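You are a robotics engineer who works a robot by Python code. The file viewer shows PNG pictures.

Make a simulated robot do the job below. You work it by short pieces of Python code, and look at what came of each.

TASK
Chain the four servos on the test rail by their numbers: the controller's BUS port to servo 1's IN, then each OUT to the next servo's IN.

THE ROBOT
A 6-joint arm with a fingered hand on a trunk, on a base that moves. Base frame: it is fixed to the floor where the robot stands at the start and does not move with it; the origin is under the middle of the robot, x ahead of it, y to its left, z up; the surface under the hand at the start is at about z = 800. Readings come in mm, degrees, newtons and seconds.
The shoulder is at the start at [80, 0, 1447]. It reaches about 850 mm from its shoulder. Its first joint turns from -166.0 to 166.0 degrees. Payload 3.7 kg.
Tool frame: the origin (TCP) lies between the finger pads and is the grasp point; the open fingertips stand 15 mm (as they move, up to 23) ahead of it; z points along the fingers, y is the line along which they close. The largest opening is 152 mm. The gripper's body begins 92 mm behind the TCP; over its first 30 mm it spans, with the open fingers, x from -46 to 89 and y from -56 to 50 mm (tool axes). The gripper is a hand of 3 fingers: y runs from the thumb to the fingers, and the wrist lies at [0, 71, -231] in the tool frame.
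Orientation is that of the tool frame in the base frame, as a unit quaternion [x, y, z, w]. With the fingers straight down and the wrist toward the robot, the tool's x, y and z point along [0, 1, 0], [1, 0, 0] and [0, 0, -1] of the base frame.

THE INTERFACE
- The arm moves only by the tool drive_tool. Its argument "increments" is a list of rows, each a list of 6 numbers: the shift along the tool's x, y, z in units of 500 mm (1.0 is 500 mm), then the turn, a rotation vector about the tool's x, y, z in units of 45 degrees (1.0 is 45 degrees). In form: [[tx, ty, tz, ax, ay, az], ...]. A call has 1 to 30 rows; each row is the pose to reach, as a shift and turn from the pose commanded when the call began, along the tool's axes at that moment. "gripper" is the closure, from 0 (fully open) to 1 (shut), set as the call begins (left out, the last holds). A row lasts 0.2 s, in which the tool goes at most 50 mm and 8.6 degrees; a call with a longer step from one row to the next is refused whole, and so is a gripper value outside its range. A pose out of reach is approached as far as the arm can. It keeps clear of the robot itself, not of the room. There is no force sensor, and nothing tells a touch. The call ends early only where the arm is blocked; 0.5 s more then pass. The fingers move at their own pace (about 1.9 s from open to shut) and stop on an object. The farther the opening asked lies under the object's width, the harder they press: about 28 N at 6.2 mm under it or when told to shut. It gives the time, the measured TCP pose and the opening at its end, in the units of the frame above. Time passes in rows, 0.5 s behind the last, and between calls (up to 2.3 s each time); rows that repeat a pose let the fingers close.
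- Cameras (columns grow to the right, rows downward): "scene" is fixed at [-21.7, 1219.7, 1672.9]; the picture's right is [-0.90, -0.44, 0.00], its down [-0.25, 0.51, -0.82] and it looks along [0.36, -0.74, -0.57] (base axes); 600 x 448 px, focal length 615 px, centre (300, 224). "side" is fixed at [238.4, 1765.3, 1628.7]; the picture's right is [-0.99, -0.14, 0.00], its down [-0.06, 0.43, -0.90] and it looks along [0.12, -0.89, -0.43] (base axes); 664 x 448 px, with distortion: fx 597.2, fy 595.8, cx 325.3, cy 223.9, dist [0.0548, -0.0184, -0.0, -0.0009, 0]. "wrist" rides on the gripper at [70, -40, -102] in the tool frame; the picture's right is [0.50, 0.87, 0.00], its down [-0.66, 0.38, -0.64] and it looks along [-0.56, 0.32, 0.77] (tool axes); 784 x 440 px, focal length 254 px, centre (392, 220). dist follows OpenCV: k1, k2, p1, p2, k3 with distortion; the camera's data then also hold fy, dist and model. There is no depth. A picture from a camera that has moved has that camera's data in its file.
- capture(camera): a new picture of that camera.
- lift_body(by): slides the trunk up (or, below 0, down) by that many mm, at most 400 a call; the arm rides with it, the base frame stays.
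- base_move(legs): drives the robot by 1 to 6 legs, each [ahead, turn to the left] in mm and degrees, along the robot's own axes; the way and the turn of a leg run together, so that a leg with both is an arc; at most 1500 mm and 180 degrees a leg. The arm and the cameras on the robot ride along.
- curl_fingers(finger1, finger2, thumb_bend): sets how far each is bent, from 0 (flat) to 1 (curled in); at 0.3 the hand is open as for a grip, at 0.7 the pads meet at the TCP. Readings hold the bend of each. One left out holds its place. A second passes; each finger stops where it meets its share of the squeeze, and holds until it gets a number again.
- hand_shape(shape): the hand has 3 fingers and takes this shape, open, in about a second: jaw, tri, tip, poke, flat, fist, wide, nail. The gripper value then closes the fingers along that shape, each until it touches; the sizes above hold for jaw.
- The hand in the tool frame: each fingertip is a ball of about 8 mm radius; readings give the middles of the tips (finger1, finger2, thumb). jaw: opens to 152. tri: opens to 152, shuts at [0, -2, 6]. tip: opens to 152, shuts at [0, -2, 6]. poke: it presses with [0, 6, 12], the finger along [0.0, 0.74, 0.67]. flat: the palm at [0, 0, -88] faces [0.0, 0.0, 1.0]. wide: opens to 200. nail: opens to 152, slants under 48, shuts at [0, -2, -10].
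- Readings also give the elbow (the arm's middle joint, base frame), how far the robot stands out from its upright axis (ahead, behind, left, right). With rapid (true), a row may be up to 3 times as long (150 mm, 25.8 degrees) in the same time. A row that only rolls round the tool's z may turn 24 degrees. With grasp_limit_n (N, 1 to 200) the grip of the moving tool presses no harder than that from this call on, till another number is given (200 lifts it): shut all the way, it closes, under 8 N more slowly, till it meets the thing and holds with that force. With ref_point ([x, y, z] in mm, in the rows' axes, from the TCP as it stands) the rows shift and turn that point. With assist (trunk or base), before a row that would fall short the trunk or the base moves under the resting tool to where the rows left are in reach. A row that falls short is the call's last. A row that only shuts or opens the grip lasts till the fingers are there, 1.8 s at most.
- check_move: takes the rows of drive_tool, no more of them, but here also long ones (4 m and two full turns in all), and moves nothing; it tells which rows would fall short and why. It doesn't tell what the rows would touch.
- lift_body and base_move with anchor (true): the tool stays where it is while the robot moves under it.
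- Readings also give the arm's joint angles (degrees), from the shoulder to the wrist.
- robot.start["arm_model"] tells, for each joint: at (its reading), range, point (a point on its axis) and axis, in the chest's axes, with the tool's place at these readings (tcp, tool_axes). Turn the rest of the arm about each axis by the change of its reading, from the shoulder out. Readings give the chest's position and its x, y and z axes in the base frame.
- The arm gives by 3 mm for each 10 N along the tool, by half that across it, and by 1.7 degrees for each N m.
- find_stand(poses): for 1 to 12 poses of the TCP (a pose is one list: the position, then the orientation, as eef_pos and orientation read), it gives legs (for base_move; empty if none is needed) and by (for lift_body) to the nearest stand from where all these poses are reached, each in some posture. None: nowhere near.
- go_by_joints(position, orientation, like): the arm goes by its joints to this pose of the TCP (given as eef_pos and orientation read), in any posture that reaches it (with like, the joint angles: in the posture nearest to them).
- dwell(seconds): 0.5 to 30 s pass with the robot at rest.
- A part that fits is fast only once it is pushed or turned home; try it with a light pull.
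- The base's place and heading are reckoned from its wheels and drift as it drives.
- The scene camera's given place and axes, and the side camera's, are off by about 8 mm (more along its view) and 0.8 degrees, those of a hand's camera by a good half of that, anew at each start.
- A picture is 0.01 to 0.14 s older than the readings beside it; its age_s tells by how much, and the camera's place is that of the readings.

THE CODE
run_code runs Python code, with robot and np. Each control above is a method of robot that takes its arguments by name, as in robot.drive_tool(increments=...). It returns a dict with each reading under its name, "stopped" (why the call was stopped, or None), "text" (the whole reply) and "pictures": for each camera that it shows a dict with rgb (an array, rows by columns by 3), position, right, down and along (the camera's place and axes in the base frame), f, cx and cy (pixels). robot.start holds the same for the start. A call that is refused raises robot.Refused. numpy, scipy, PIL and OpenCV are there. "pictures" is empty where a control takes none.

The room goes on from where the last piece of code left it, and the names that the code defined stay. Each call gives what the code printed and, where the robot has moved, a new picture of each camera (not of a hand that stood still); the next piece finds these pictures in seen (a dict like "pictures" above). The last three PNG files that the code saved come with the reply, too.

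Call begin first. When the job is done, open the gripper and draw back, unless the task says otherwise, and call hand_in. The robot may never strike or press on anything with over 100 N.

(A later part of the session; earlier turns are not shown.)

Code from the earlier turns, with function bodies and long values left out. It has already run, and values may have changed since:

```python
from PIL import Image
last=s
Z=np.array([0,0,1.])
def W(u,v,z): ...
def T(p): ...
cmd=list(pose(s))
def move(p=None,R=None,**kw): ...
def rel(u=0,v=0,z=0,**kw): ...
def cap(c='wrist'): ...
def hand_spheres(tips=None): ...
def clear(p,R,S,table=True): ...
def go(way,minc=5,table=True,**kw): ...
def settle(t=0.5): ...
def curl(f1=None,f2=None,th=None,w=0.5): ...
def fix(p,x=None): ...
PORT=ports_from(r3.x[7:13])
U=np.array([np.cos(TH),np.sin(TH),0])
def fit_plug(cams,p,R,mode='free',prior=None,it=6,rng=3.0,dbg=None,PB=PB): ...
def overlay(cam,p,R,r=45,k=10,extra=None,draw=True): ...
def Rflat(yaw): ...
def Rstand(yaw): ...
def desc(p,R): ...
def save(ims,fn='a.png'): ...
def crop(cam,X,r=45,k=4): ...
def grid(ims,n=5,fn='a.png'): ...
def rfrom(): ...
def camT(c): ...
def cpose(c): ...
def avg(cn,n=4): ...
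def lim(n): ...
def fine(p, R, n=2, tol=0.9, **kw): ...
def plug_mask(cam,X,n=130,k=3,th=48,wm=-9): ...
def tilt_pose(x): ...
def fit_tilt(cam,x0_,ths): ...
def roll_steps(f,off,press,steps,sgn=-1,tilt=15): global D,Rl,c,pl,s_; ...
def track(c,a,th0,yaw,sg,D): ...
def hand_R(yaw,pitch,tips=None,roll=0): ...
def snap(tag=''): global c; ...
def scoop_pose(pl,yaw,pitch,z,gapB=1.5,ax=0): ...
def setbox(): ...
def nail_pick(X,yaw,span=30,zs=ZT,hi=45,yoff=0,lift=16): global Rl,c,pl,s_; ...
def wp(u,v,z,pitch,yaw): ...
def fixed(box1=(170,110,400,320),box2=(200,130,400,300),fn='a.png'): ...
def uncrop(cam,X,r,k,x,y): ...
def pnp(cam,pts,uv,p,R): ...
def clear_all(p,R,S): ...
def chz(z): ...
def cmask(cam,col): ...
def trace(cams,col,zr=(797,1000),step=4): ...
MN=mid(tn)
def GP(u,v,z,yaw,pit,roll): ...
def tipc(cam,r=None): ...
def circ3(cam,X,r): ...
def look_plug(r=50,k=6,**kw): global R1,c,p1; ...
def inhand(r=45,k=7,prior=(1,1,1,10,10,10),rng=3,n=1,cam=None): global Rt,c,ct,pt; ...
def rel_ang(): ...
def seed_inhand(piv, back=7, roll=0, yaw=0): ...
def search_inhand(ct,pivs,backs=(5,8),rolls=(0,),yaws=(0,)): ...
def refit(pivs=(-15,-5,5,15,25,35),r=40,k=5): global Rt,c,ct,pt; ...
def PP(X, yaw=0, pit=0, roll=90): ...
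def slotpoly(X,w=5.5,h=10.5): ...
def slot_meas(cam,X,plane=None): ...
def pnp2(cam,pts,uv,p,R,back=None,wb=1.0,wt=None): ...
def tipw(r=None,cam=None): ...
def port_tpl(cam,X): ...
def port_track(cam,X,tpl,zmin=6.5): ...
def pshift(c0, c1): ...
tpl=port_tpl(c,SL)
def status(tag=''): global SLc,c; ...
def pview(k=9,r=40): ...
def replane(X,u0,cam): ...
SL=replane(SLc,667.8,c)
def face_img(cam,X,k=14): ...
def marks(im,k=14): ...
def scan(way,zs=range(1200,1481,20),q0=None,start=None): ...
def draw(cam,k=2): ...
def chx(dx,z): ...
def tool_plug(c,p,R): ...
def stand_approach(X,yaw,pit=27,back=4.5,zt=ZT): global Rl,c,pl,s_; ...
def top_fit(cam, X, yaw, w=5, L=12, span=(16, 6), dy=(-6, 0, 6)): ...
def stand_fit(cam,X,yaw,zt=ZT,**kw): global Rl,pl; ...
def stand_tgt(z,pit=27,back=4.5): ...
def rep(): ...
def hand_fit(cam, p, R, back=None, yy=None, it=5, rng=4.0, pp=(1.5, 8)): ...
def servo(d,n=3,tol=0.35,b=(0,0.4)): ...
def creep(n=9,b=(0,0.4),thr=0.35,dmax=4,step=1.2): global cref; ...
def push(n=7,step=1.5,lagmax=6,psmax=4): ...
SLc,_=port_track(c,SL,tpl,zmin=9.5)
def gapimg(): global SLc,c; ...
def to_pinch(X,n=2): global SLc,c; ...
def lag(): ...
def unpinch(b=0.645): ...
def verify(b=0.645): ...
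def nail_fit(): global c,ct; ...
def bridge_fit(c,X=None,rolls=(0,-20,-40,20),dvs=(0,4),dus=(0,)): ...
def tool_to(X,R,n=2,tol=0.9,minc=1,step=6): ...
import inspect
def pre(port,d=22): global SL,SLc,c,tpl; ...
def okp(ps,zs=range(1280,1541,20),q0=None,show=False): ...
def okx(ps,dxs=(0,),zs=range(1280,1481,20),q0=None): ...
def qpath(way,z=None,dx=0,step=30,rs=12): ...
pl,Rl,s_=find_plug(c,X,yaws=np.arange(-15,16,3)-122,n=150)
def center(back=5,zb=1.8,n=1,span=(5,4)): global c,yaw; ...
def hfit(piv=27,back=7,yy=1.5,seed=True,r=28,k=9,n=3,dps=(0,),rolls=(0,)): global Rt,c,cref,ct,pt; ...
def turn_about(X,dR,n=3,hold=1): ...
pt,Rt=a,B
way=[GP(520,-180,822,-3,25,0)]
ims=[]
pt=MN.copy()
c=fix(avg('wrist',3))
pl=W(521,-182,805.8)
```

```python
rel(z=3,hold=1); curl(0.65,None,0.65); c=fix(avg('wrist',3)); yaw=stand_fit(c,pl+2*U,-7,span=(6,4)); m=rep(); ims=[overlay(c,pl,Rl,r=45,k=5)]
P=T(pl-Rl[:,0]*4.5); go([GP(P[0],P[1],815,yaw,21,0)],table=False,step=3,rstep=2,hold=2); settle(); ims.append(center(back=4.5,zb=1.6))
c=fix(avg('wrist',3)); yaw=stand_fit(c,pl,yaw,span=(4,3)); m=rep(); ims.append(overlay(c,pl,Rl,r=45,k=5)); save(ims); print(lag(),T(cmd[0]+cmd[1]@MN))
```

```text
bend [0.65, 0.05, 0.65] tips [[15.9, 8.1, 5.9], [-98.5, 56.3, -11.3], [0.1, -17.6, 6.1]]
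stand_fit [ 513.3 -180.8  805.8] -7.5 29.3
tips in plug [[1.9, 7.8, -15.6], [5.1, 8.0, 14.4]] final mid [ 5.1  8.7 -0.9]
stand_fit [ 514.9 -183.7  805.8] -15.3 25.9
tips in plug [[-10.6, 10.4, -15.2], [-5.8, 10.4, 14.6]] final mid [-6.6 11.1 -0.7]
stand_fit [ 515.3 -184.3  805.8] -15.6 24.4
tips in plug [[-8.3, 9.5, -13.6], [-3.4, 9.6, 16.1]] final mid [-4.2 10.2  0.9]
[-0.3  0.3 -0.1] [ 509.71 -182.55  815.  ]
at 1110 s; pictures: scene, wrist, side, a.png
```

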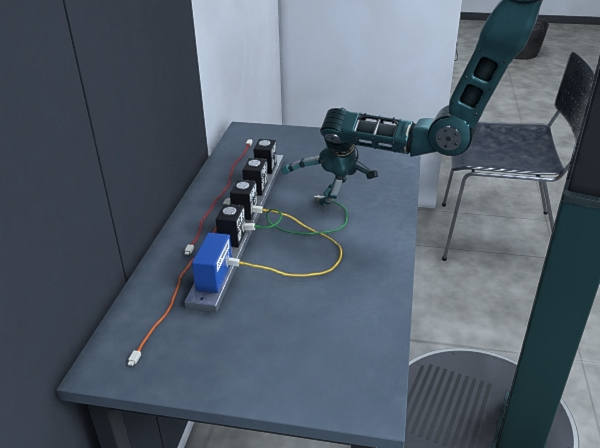

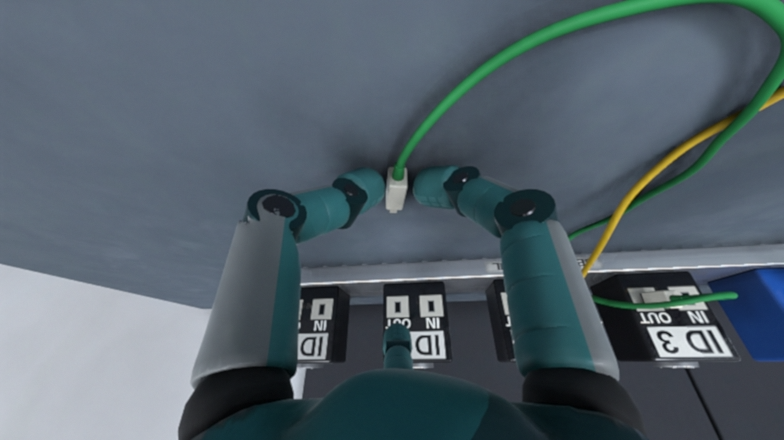

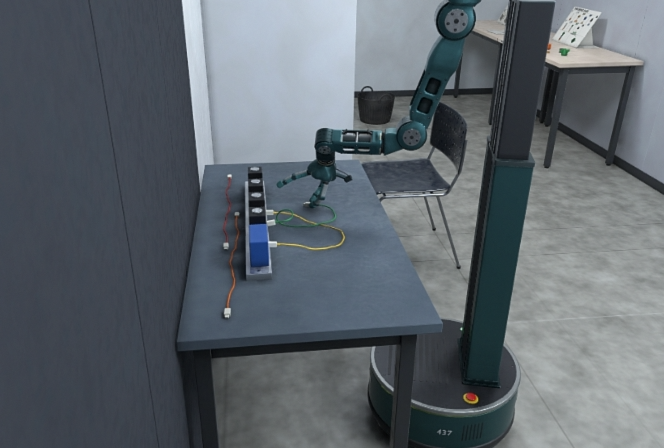

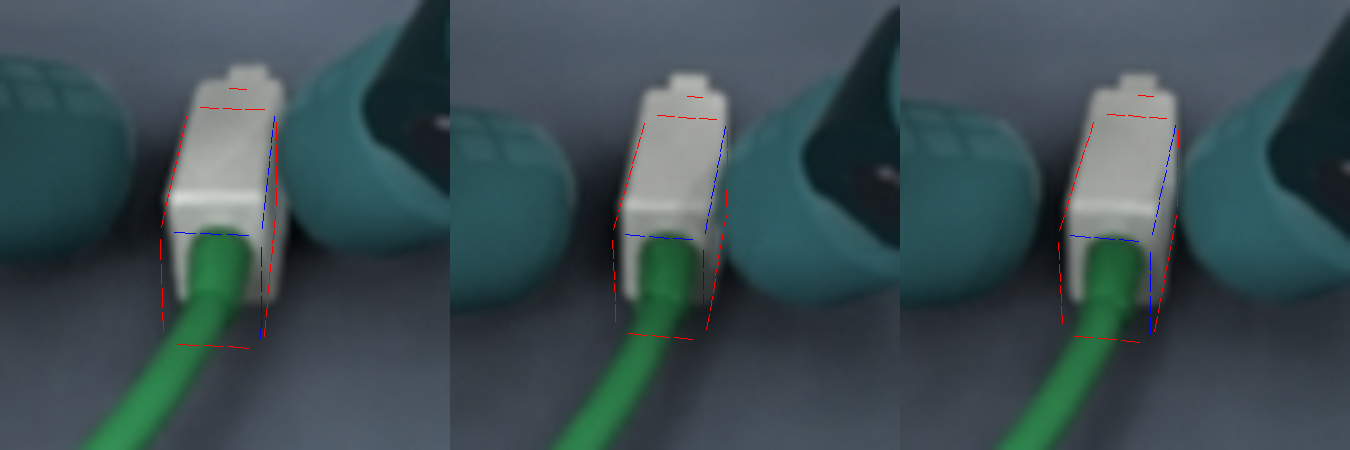

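```python
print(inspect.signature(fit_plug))
def stand_fit2(cam,X,yaw,dxs=(-4,0,4,8),dyaw=(0,)):
    global pl,Rl
    res=[]
    for dx in dxs:
      for dy in dyaw:
        a,B,inf=fit_plug(cam,X+Rflat(yaw)[:,0]*dx,Rstand(yaw+dy),'table',rng=3); res.append((inf['n']-40*inf['rms'],a,B,inf))
    _,pl,Rl,inf=max(res,key=lambda x:x[0]); y=desc(pl,Rl)[1][0]; print('stand_fit2',T(pl).round(1),round(y,1),inf['n'],inf['rms']); return y
yaw=stand_fit2(c,pl,-12,dxs=(4,6,8,10,12),dyaw=(-3,3)); rep(); save([overlay(c,pl,Rl,r=40,k=8),overlay(c,pl,Rl,r=40,k=8,draw=False)])
```

```text
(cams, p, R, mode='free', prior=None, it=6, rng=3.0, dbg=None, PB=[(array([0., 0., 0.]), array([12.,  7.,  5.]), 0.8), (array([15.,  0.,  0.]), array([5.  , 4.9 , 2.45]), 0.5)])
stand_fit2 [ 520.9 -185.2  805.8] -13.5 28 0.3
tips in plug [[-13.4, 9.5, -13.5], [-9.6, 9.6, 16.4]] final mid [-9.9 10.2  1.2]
at 1110 s; pictures: a.png
```

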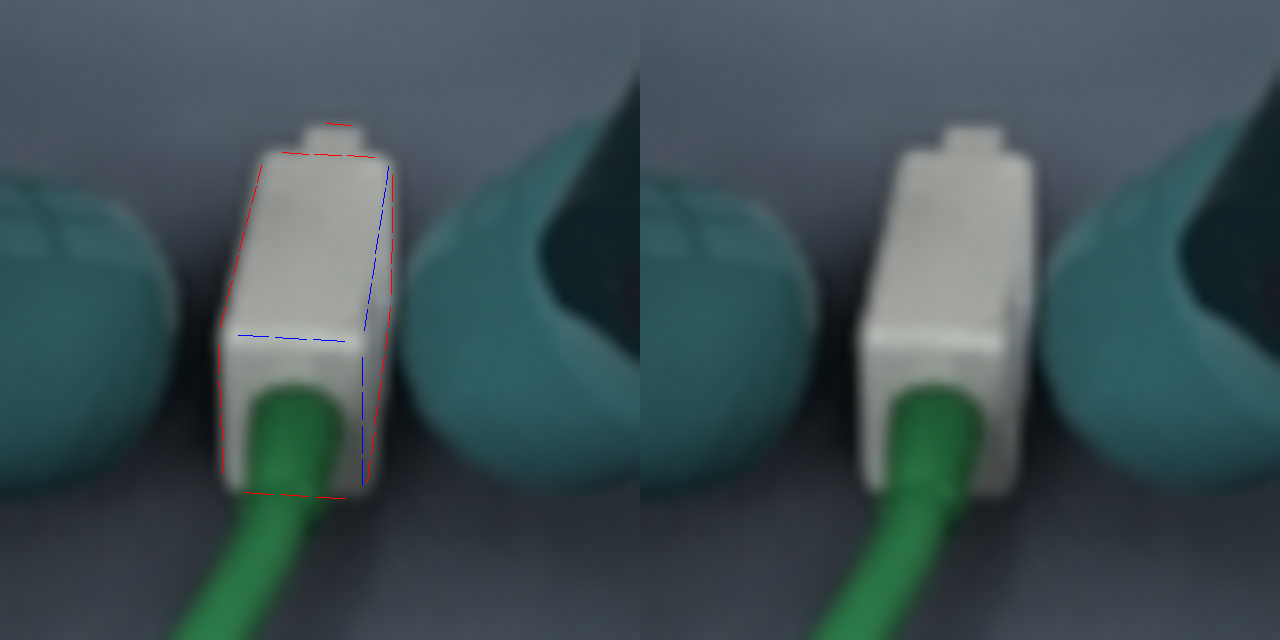

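```python
X0=cmd[0]+cmd[1]@MN+Rl[:,0]*4.5+Rl[:,2]*0.6; P=T(X0); ims=[]
go([GP(P[0],P[1],813,-12.5,21,0)],table=False,step=3,rstep=2,hold=2); curl(0.662,None,0.658,w=0)
for i in range(3):
    c=fix(avg('wrist',2)); yaw=stand_fit2(c,pl,yaw,dxs=(-3,0,3)); m=rep(); ims.append(overlay(c,pl,Rl,r=45,k=5)); L=(lag()+T(cpose(c)[0]-cmd[0]))/2; print(L.round(1),T(cmd[0]+cmd[1]@MN))
    if i<2: rel(z=-2,hold=2)
save(ims)
```

```text
bend [0.66, 0.05, 0.65] tips [[14.2, 8.0, 5.8], [-98.5, 56.3, -11.3], [0.1, -17.6, 6.1]]
stand_fit2 [ 520.1 -187.5  805.8] -8.7 20 0.43
tips in plug [[-6.7, 6.6, -14.4], [-9.1, 6.1, 14.7]] final mid [-6.8  6.7 -0.3]
[-0.5 -2.1 -0.1] [ 513.94 -184.18  813.  ]
stand_fit2 [ 519.2 -187.3  805.8] -14.5 36 0.24
tips in plug [[-6.5, 5.9, -14.9], [-5.9, 5.4, 14.3]] final mid [-5.2  6.  -0.9]
[ 0.5 -0.6  0.7] [ 513.94 -184.18  811.  ]
stand_fit2 [ 519.7 -187.9  805.8] -14.6 33 0.23
tips in plug [[-9.0, 4.8, -14.2], [-8.1, 4.5, 14.8]] final mid [-7.7  4.9 -0.2]
[-1.4 -1.4  2.4] [ 513.94 -184.18  809.  ]
at 1114 s; pictures: scene, wrist, side, a.png
```

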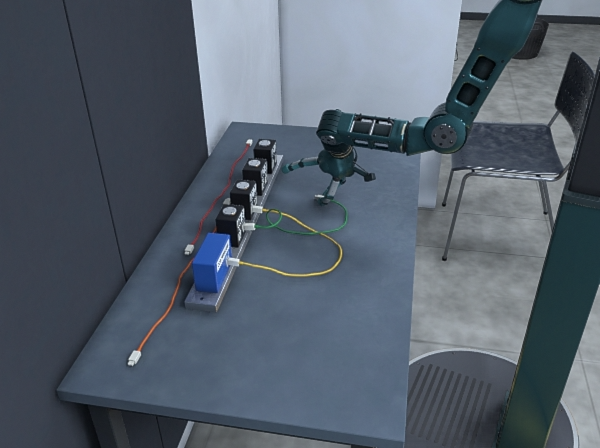

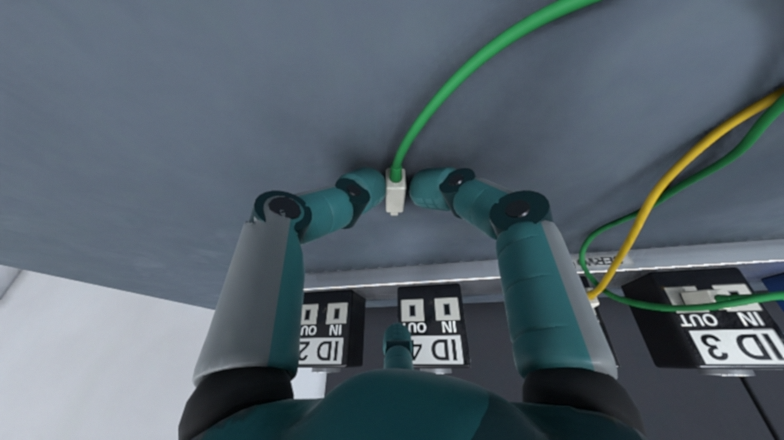

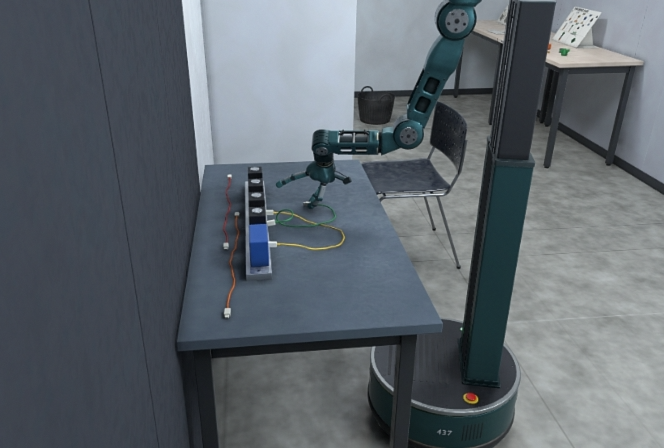

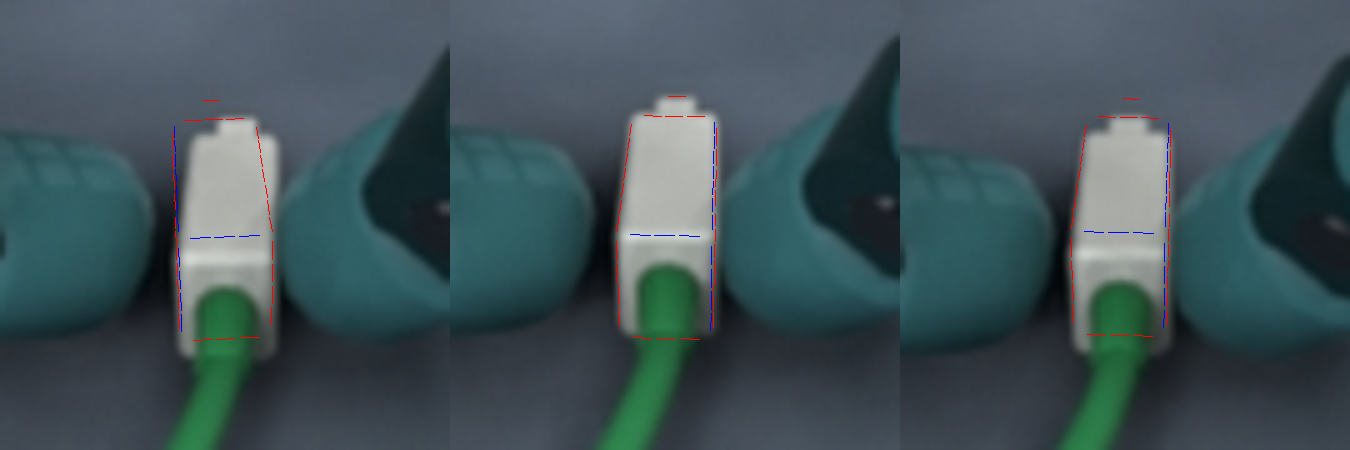

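```python
move(cmd[0]+Rl[:,2]*1.0+0.6*Z,hold=2); lim(8); curl(0.70,None,0.684); ims=[crop(camT(cap()),MN,r=45,k=5)]; print(last['opening'])
rel(z=7,step=4,hold=2); ims.append(crop(camT(cap()),MN,r=45,k=5)); print(last['fingertips'],last['bend'],last['opening']); save(ims)
```

```text
bend [0.66, 0.05, 0.67] tips [[12.1, 6.8, 7.9], [-98.5, 56.3, -11.3], [-0.2, -13.5, 6.4]]
7.8
[[12.1, 6.8, 7.9], [-98.5, 56.3, -11.3], [0.4, -12.3, 5.9]] [0.66, 0.05, 0.68] 7.2
at 1120 s; pictures: scene, wrist, side, a.png
```

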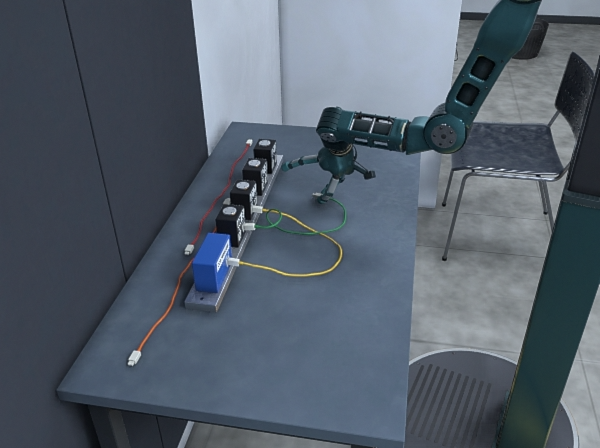

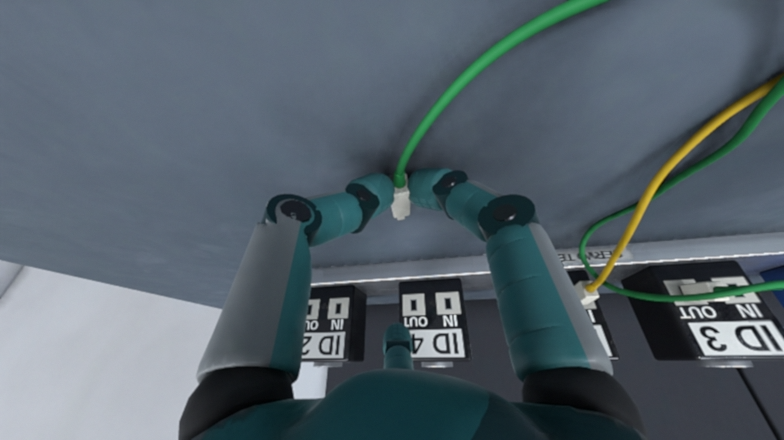

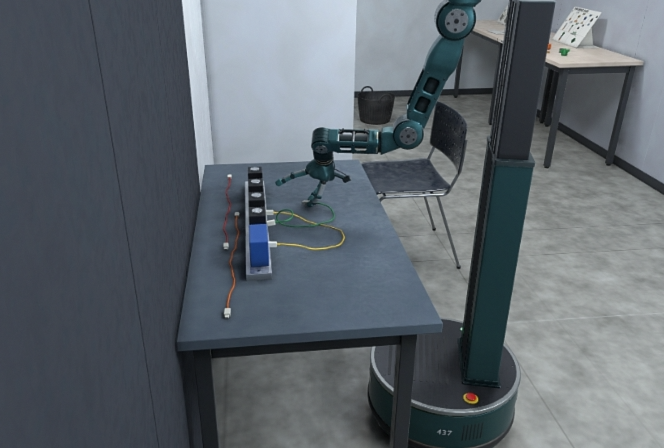

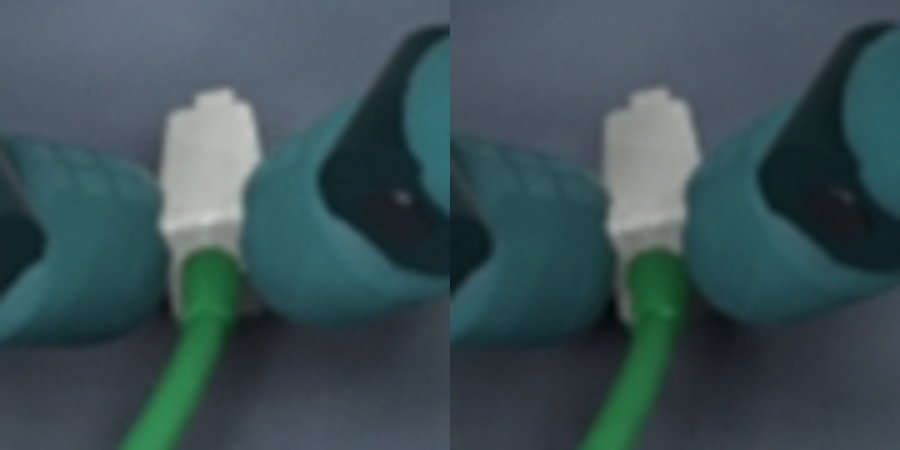

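```python
go([GP(520,-180,830,-8,22,0),GP(535,-168,842,0,22,0)],table=False,step=6); settle()
save([hfit(piv=21,back=7,yy=3.5,dps=(-3,3),rolls=(-8,-3),n=4)])
```

```text
13.6 [ 2.3  0.5 12.6] [ 5.9  1.  81.3] {'n': {'s': 10, 'f': 4, 'n': 3, 'r': 5}, 'rms': 0.36}
   13.6 [ 2.3  0.5 12.6] [ 5.9  1.  81.3] {'n': {'s': 10, 'f': 4, 'n': 3, 'r': 5}, 'rms': 0.36}
   13.6 [ 2.3  0.5 12.6] [ 5.9  1.  81.2] {'n': {'s': 10, 'f': 4, 'n': 3, 'r': 5}, 'rms': 0.36}
   13.6 [ 2.3  0.5 12.6] [ 5.9  1.  81.1] {'n': {'s': 10, 'f': 4, 'n': 3, 'r': 5}, 'rms': 0.36}
hfit [ 2.3  0.5 12.6] [ 5.9  1.  81.1] {'n': {'s': 10, 'f': 4, 'n': 3, 'r': 5}, 'rms': 0.36} tips [[-5.6, 4.1, -10.5], [-8.0, 2.7, 11.8]]
at 1122 s; pictures: scene, wrist, side, a.png
```

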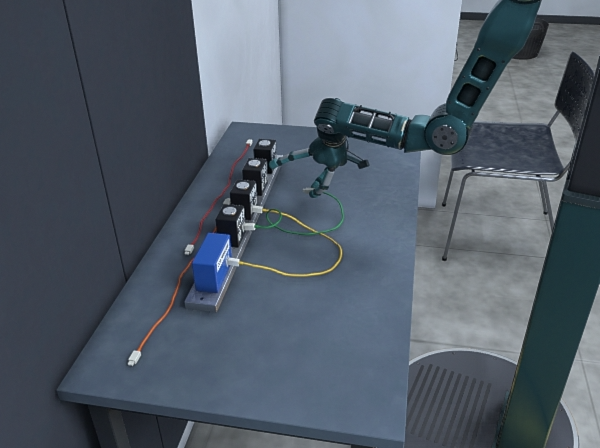

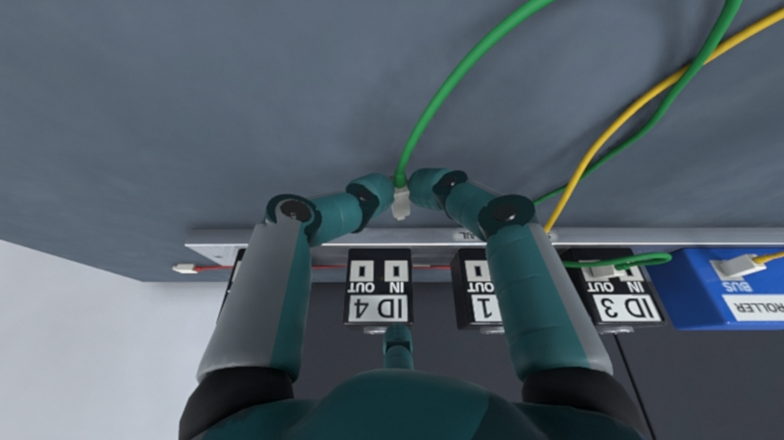

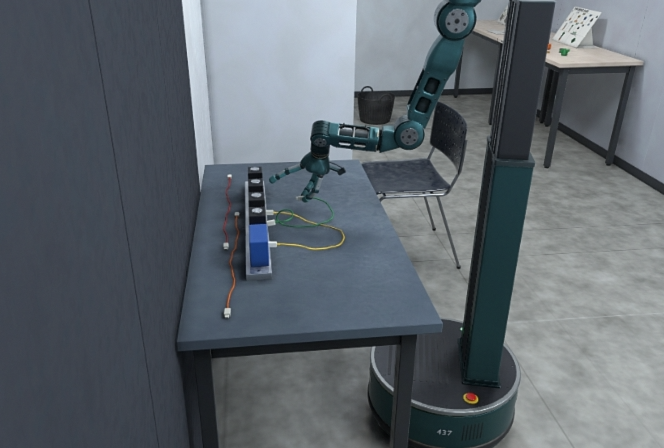

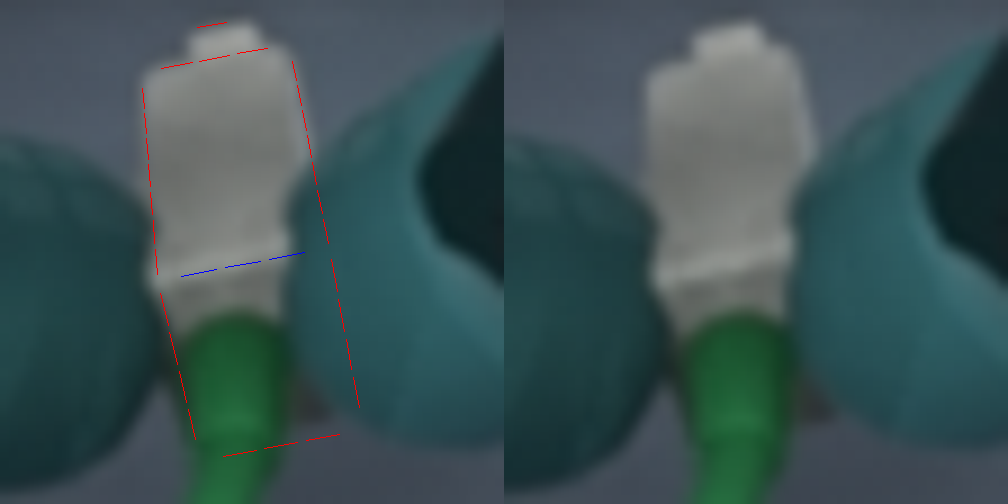

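```python
c=fix(avg('wrist',8)); ct=camT(c); Xc=pt.copy(); im=crop(ct,Xc,r=28,k=17).astype(float); im=np.clip((im-25)*1.7,0,255).astype(np.uint8); Image.fromarray(im).save('a.png')
```

```text
at 1122 s; pictures: a.png
```

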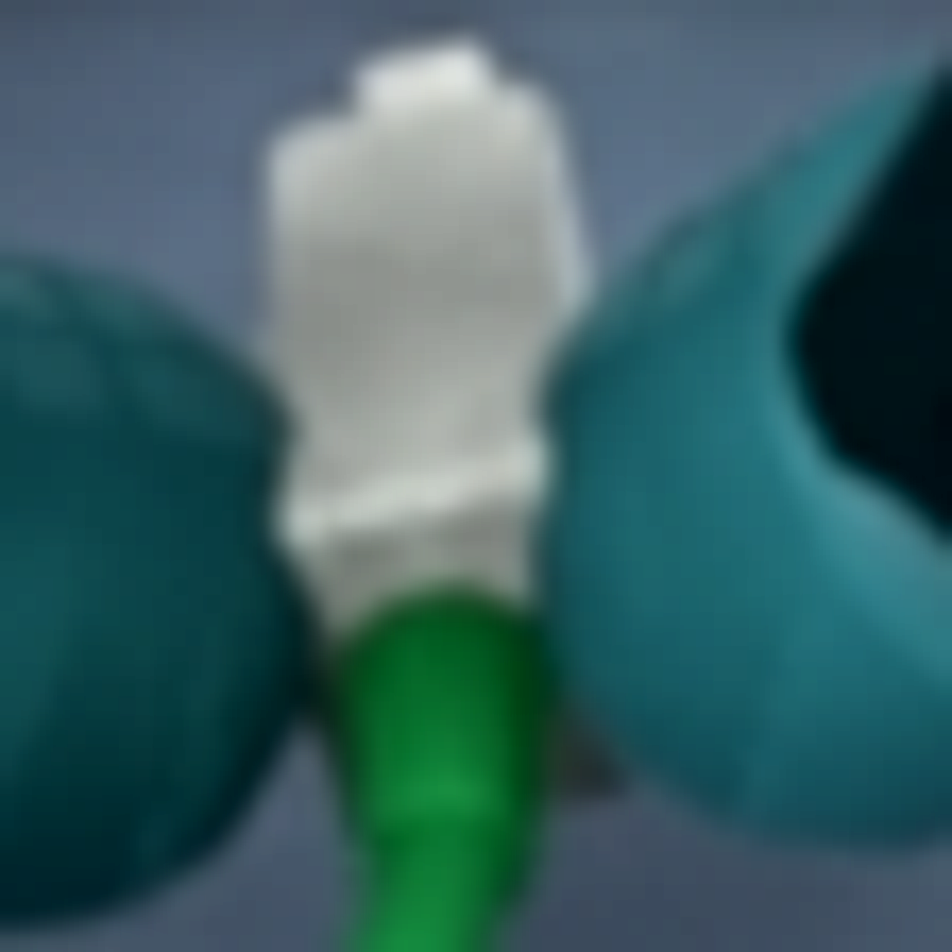

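```python
uv=[uncrop(ct,Xc,28,17,*q) for q in ((268,135),(540,82),(355,66),(478,38),(273,537),(572,474),(632,790))]
pts3=[(11.7,6.85,-4.85),(11.7,6.85,4.85),(19.8,4.8,-2.35),(19.8,4.8,2.35),(-11.8,6.8,-4.85),(-11.8,6.8,4.85),(-11.8,-6.8,4.85)]
pt,Rt=pnp2(ct,pts3,uv,pt,Rt,back=7,wb=2.5,wt=[1,1,1,1,1,0.4,0.8]); print(pt,rel_ang(),((np.array(last['fingertips'])[[0,2]]-pt)@Rt).round(1)); cref=c
Image.fromarray(overlay(ct,pt,Rt,r=28,k=14)).save('a.png')
S=hand_spheres()
for d,dz in ((80,12),(60,10),(38,7),(22,0),(10,0),(0,0),(-8,0)):
    p,R=PP(PORT['4in']-d*U+dz*Z); print(d,clear(p,R,S,True))
```

```text
res [-0.4 -0.2  0.2 -0.4  0.1  0.4  0.2  0.1  0.3  0.4  0.1 -0.1 -0.5 -0.4 -0.6]
[-0.73  3.05 17.89] [ 2.8  2.5 79.6] [[-11.6   8.1  -8.9]
 [-12.8   6.1  13.4]]
80 (17.32983042068712, 's4')
60 (10.317424491146198, 'h4')
38 (7.317424491146198, 'h4')
22 (4.826506517771971, 'h4')
10 (9.668853386361608, 'h4')
0 (13.640165183712227, 'h4')
-8 (15.541171206177523, 's4')
at 1122 s; pictures: a.png
```

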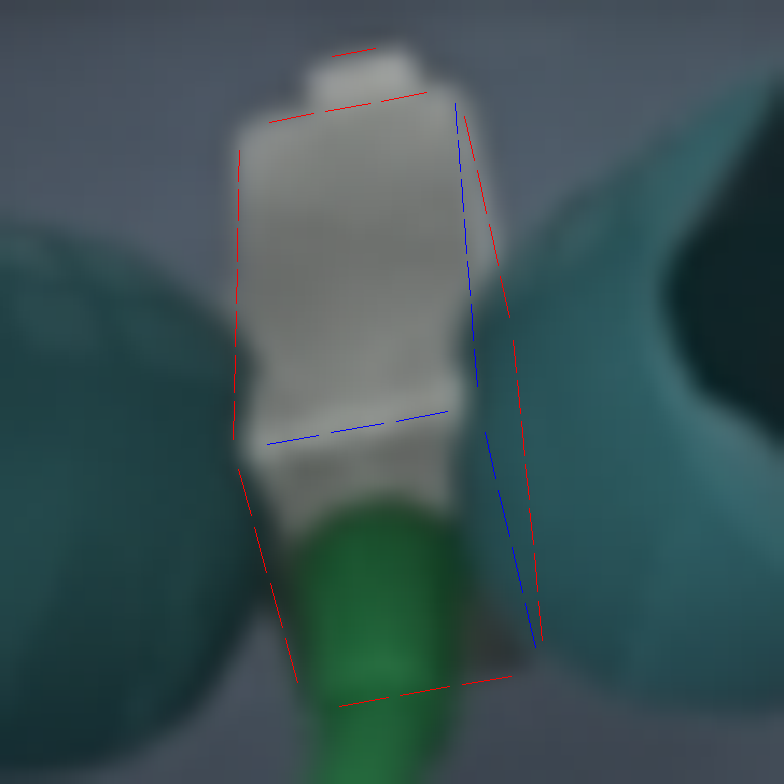

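```python
pt,Rt=pnp2(ct,pts3,uv,pt,Rt,back=8,wb=0.35,wt=[1,1,1,1,1,0.4,0.8]); print(pt,rel_ang(),((np.array(last['fingertips'])[[0,2]]-pt)@Rt).round(1))
def nose_app():
    # where the nose's top front edge shows on the port face, relative to the slot's centre (v,z); slope of the ray
    ph,Rh=cpose(c); X=ph+Rh@(pt+Rt@np.array([19.8,4.8,0])); r=X-c['position']; Y=X+r*((SLc-X)@U)/(r@U); e=T(Y-SLc); return e[1:],T(r)[1:]/(r@U)
go([PP(PORT['4in']-80*U+12*Z)],minc=4,step=10); pre('4in'); print('pshift',pshift(cref,c)); i0=pview(k=7)
servo(10,1); servo(5,3,b=(0,0.9)); print(nose_app()); save([i0,pview(k=7)]); Image.fromarray(gapimg()).save('b.png')
```

```text
res [-0.2 -0.1 -0.  -0.2  0.2  0.4  0.2  0.1  0.6  0.5 -0.   0.1 -0.9 -1.  -0.3]
[ 1.57  1.51 14.09] [ 2.9  1.2 79.7] [[-7.7  5.3 -9.5]
 [-9.   3.3 12.9]]
slot [ 667.81 -167.58  846.36] tip [ 646.06 -168.75  845.45] [-1.0, 30.6, 0.0, 56.5, -23.7, -84.8, -63.7]
pshift [ 0.04 -0.15]
servo 10 tip-slot [-21.75  -1.17  -0.9 ] q 0.06 slot [ 667.8 -167.6  846.3] lag [ 1.5 -0.9  0.4] pshift [ 0.03 -0.15]
servo 5 tip-slot [-10.44  -0.42   0.5 ] q 0.12 slot [ 667.8 -168.7  846.8] lag [ 1.1 -2.3  1. ] pshift [ 0.04 -0.11]
servo 5 tip-slot [-5.43  0.56  0.29] q 0.17 slot [ 667.8 -167.9  844.6] lag [ 0.6 -0.9 -1.7] pshift [0.08 0.09]
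servo 5 tip-slot [-5.93 -0.61  0.42] q 0.16 slot [ 667.8 -168.3  846. ] lag [-0.3 -1.9 -0.7] pshift [0.09 0.14]
(array([-0.05,  1.82]), array([ 0.09, -0.55]))
at 1129 s; pictures: scene, wrist, side, a.png, b.png
```

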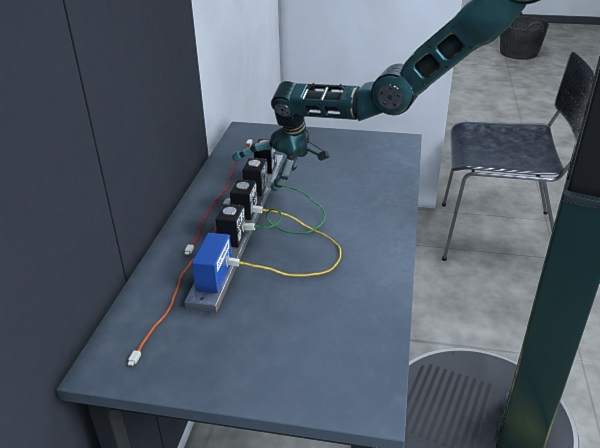

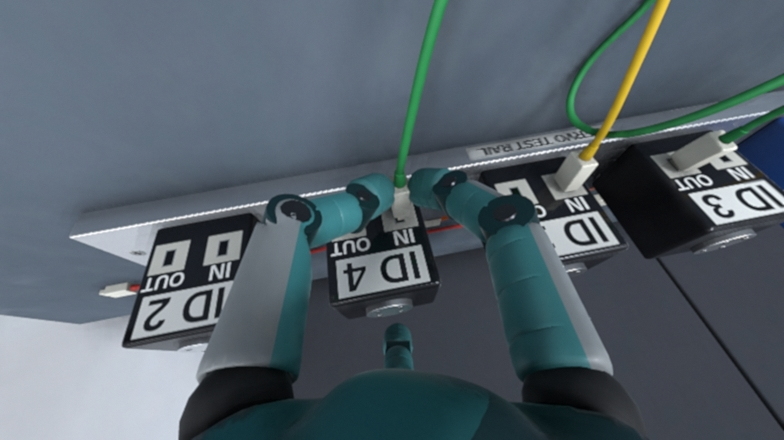

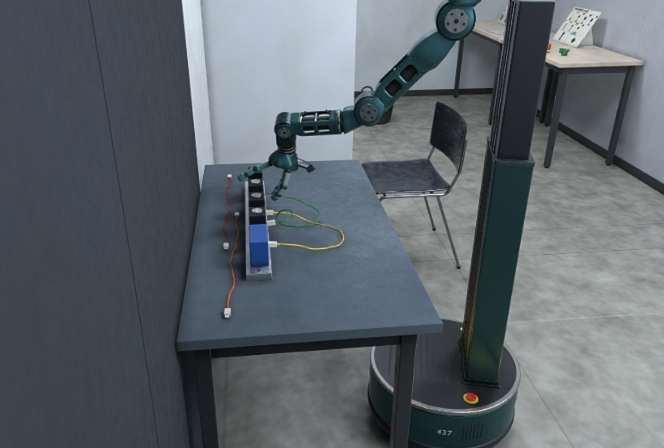

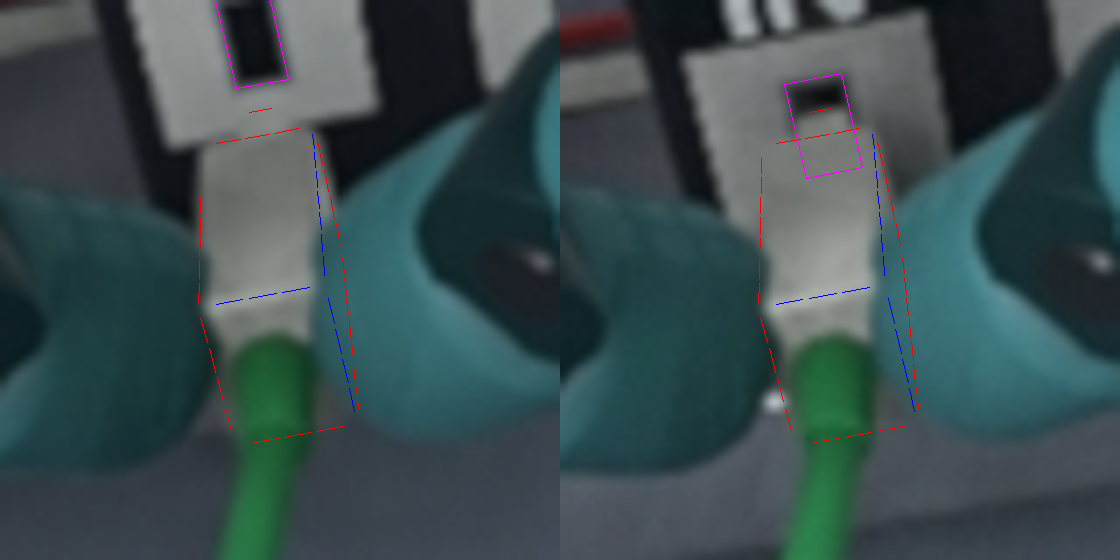

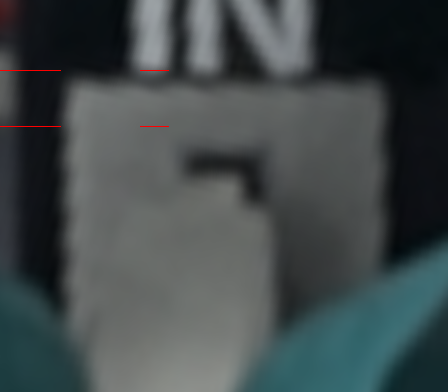

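```python
def look(tag=''):
    global c,SLc
    c=fix(avg('wrist',2)); SLc,q=port_track(c,SL,tpl); e=T(tipw(cam=c)-SLc); ap,sl=nose_app(); ps=pshift(cref,c)
    print(tag,'tip',e.round(1),'app',ap.round(2),'lag',((lag()+T(cpose(c)[0]-cmd[0]))/2).round(1),'ps',ps.round(2)); return e,ap,sl,ps,marks(face_img(c,SLc))
def ray_in(steps,za=5.0,thr=0.35,g=0.75):
    global cref
    e,ap,sl,ps,im=look('start'); cref=c; ims=[im]
    for du,zt in steps:
        err=np.array([0,zt])-ap
        rel(du,*(err*g+sl*du*np.array([1,1.0])),hold=2); e,ap,sl,ps,im=look(f'du {du}'); ims.append(im)
        if np.linalg.norm(ps)>thr: break
    return ims
ims=ray_in([(0.8,4.6),(0,5.0),(1,5.0),(1,5.0),(1,5.0)]); grid(ims,3)
```

```text
start tip [-4.4  0.8  1.5] app [1.19 3.69] lag [-0.4 -0.1 -0.2] ps [0.1  0.29]
du 0.8 tip [-2.9 -1.4  1.6] app [-1.09  4.69] lag [ 0.7 -1.7 -0.2] ps [-0.    0.01]
du 0 tip [-4.3 -0.3  2.8] app [0.11 5.09] lag [ 0.4 -1.  -0.1] ps [0.02 0.04]
du 1 tip [-1.5 -0.1  2.2] app [0.08 6.  ] lag [ 1.3 -1.   0.3] ps [0.02 0.07]
du 1 tip [-2.5 -0.1  1.3] app [0.12 4.57] lag [ 0.2 -1.3  1.2] ps [ 0.01 -0.03]
du 1 tip [-0.1 -1.   0.9] app [-0.98  5.51] lag [ 0.1 -2.2  1.4] ps [0.02 0.11]
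at 1133 s; pictures: scene, wrist, side, a.png
```

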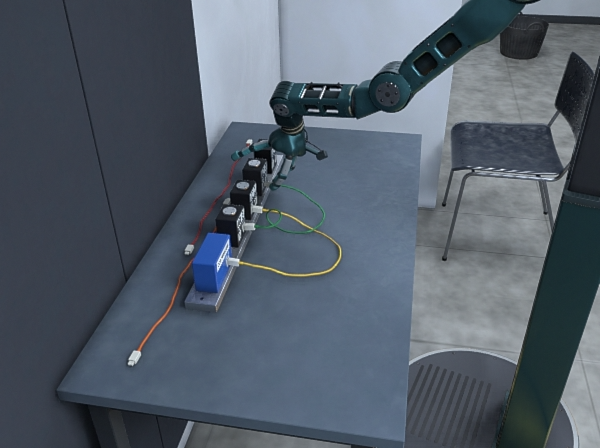

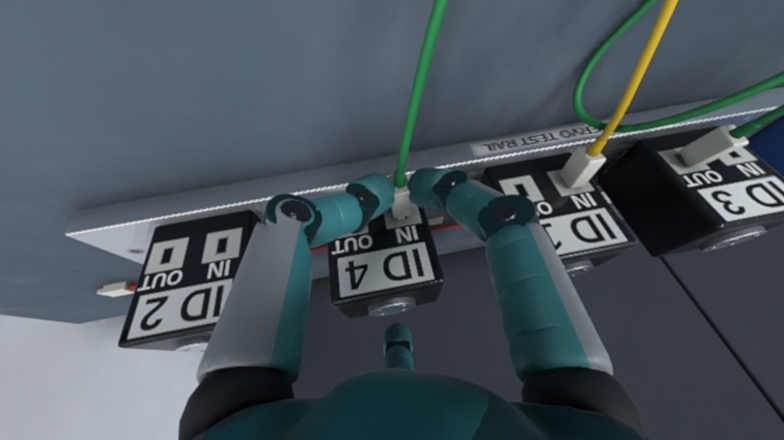

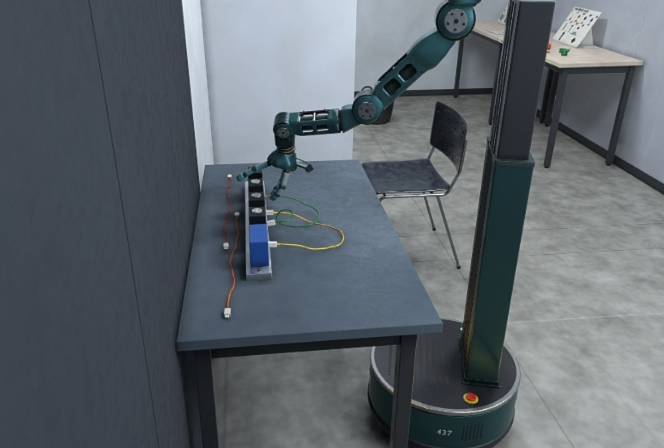

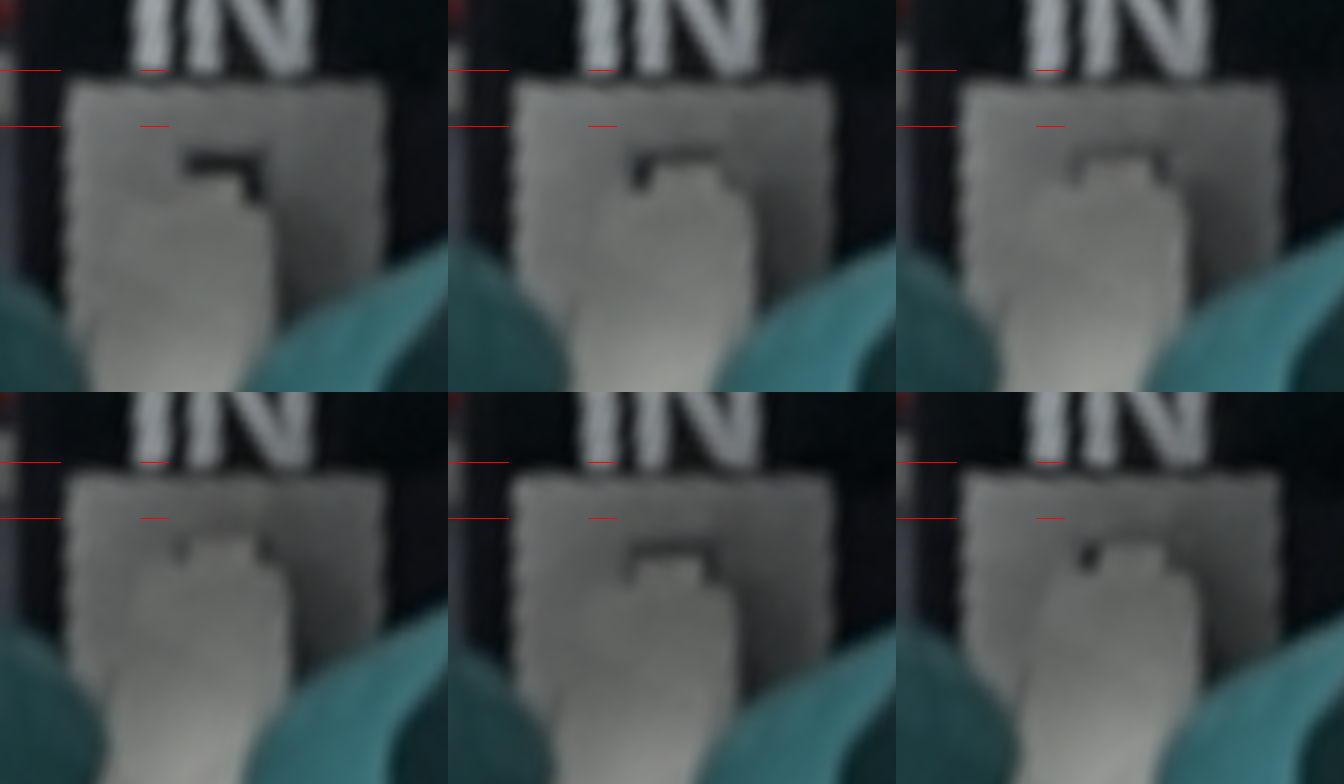

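```python
ims=ray_in([(0,5.0),(0.7,5.0),(0.7,5.1),(0.7,5.2),(0.7,5.4)],thr=0.3,g=0.6); grid(ims,3)
```

```text
start tip [-0.1 -1.   0.9] app [-0.98  5.51] lag [ 0.1 -2.2  1.4] ps [0.02 0.1 ]
du 0 tip [-1.7  0.   1.5] app [0.23 5.18] lag [-0.5 -1.9  1.2] ps [ 0.02 -0.04]
du 0.7 tip [-1.1  0.1  0.1] app [0.22 4.22] lag [-0.4 -1.7  1.1] ps [ 0.   -0.03]
du 0.7 tip [-0.3  0.2  0. ] app [0.26 4.52] lag [-0.9 -1.1  0.4] ps [ 0.02 -0.08]
du 0.7 tip [ 0.  -0.7 -0.1] app [-0.66  4.61] lag [-1.5 -2.9 -0.2] ps [0.17 0.  ]
du 0.7 tip [ 1.3  0.5 -0.1] app [0.47 5.3 ] lag [-1.3 -1.   0.2] ps [ 0.19 -0.36]
at 1137 s; pictures: scene, wrist, side, a.png
```

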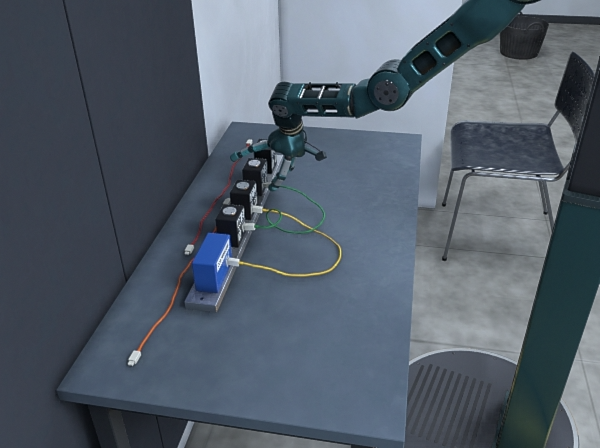

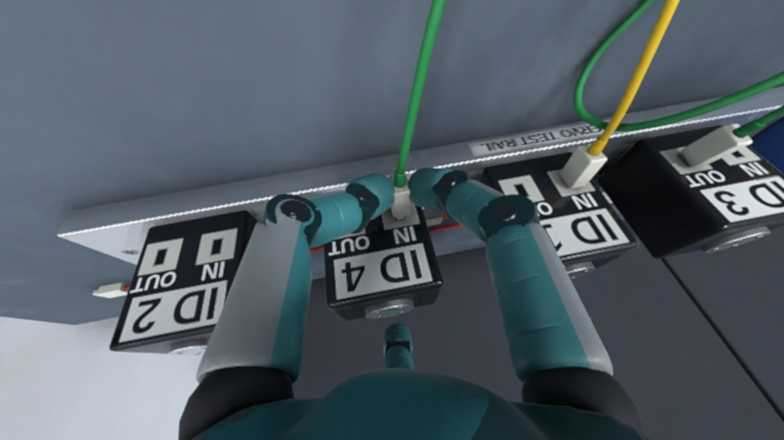

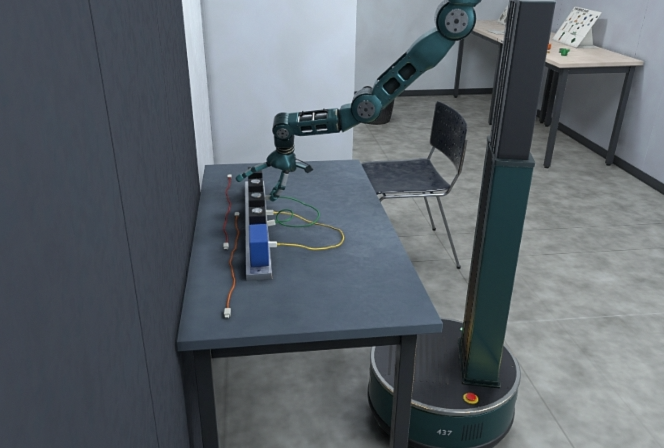

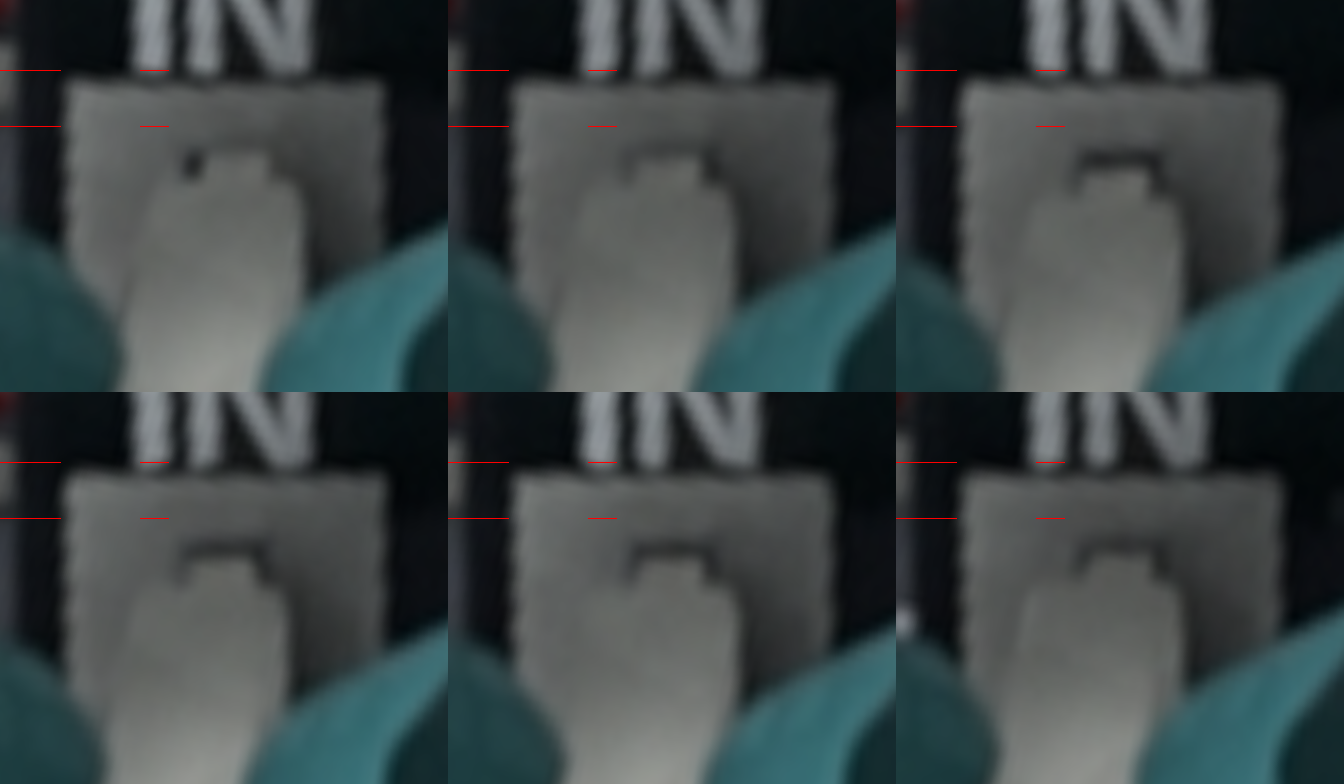

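```python
ims=[]
for d in ((0,-0.2,0.6),(0.8,0,0),(0.8,0,0)):
    rel(*d,hold=2); e,ap,sl,ps,im=look(str(d)); ims.append(im)
    if np.linalg.norm(ps)>1.0: break
save(ims)
```

```text
(0, -0.2, 0.6) tip [2.5 0.6 0.6] app [0.37 6.7 ] lag [ 0.1 -0.8  0.7] ps [ 0.09 -0.08]
(0.8, 0, 0) tip [2.8 0.6 0.5] app [0.39 6.76] lag [-0.5 -0.8  0.6] ps [ 0.19 -0.31]
(0.8, 0, 0) tip [2.3 0.6 0.5] app [0.46 6.46] lag [-1.3 -1.5 -0.1] ps [ 0.3 -0.5]
at 1139 s; pictures: scene, wrist, side, a.png
```

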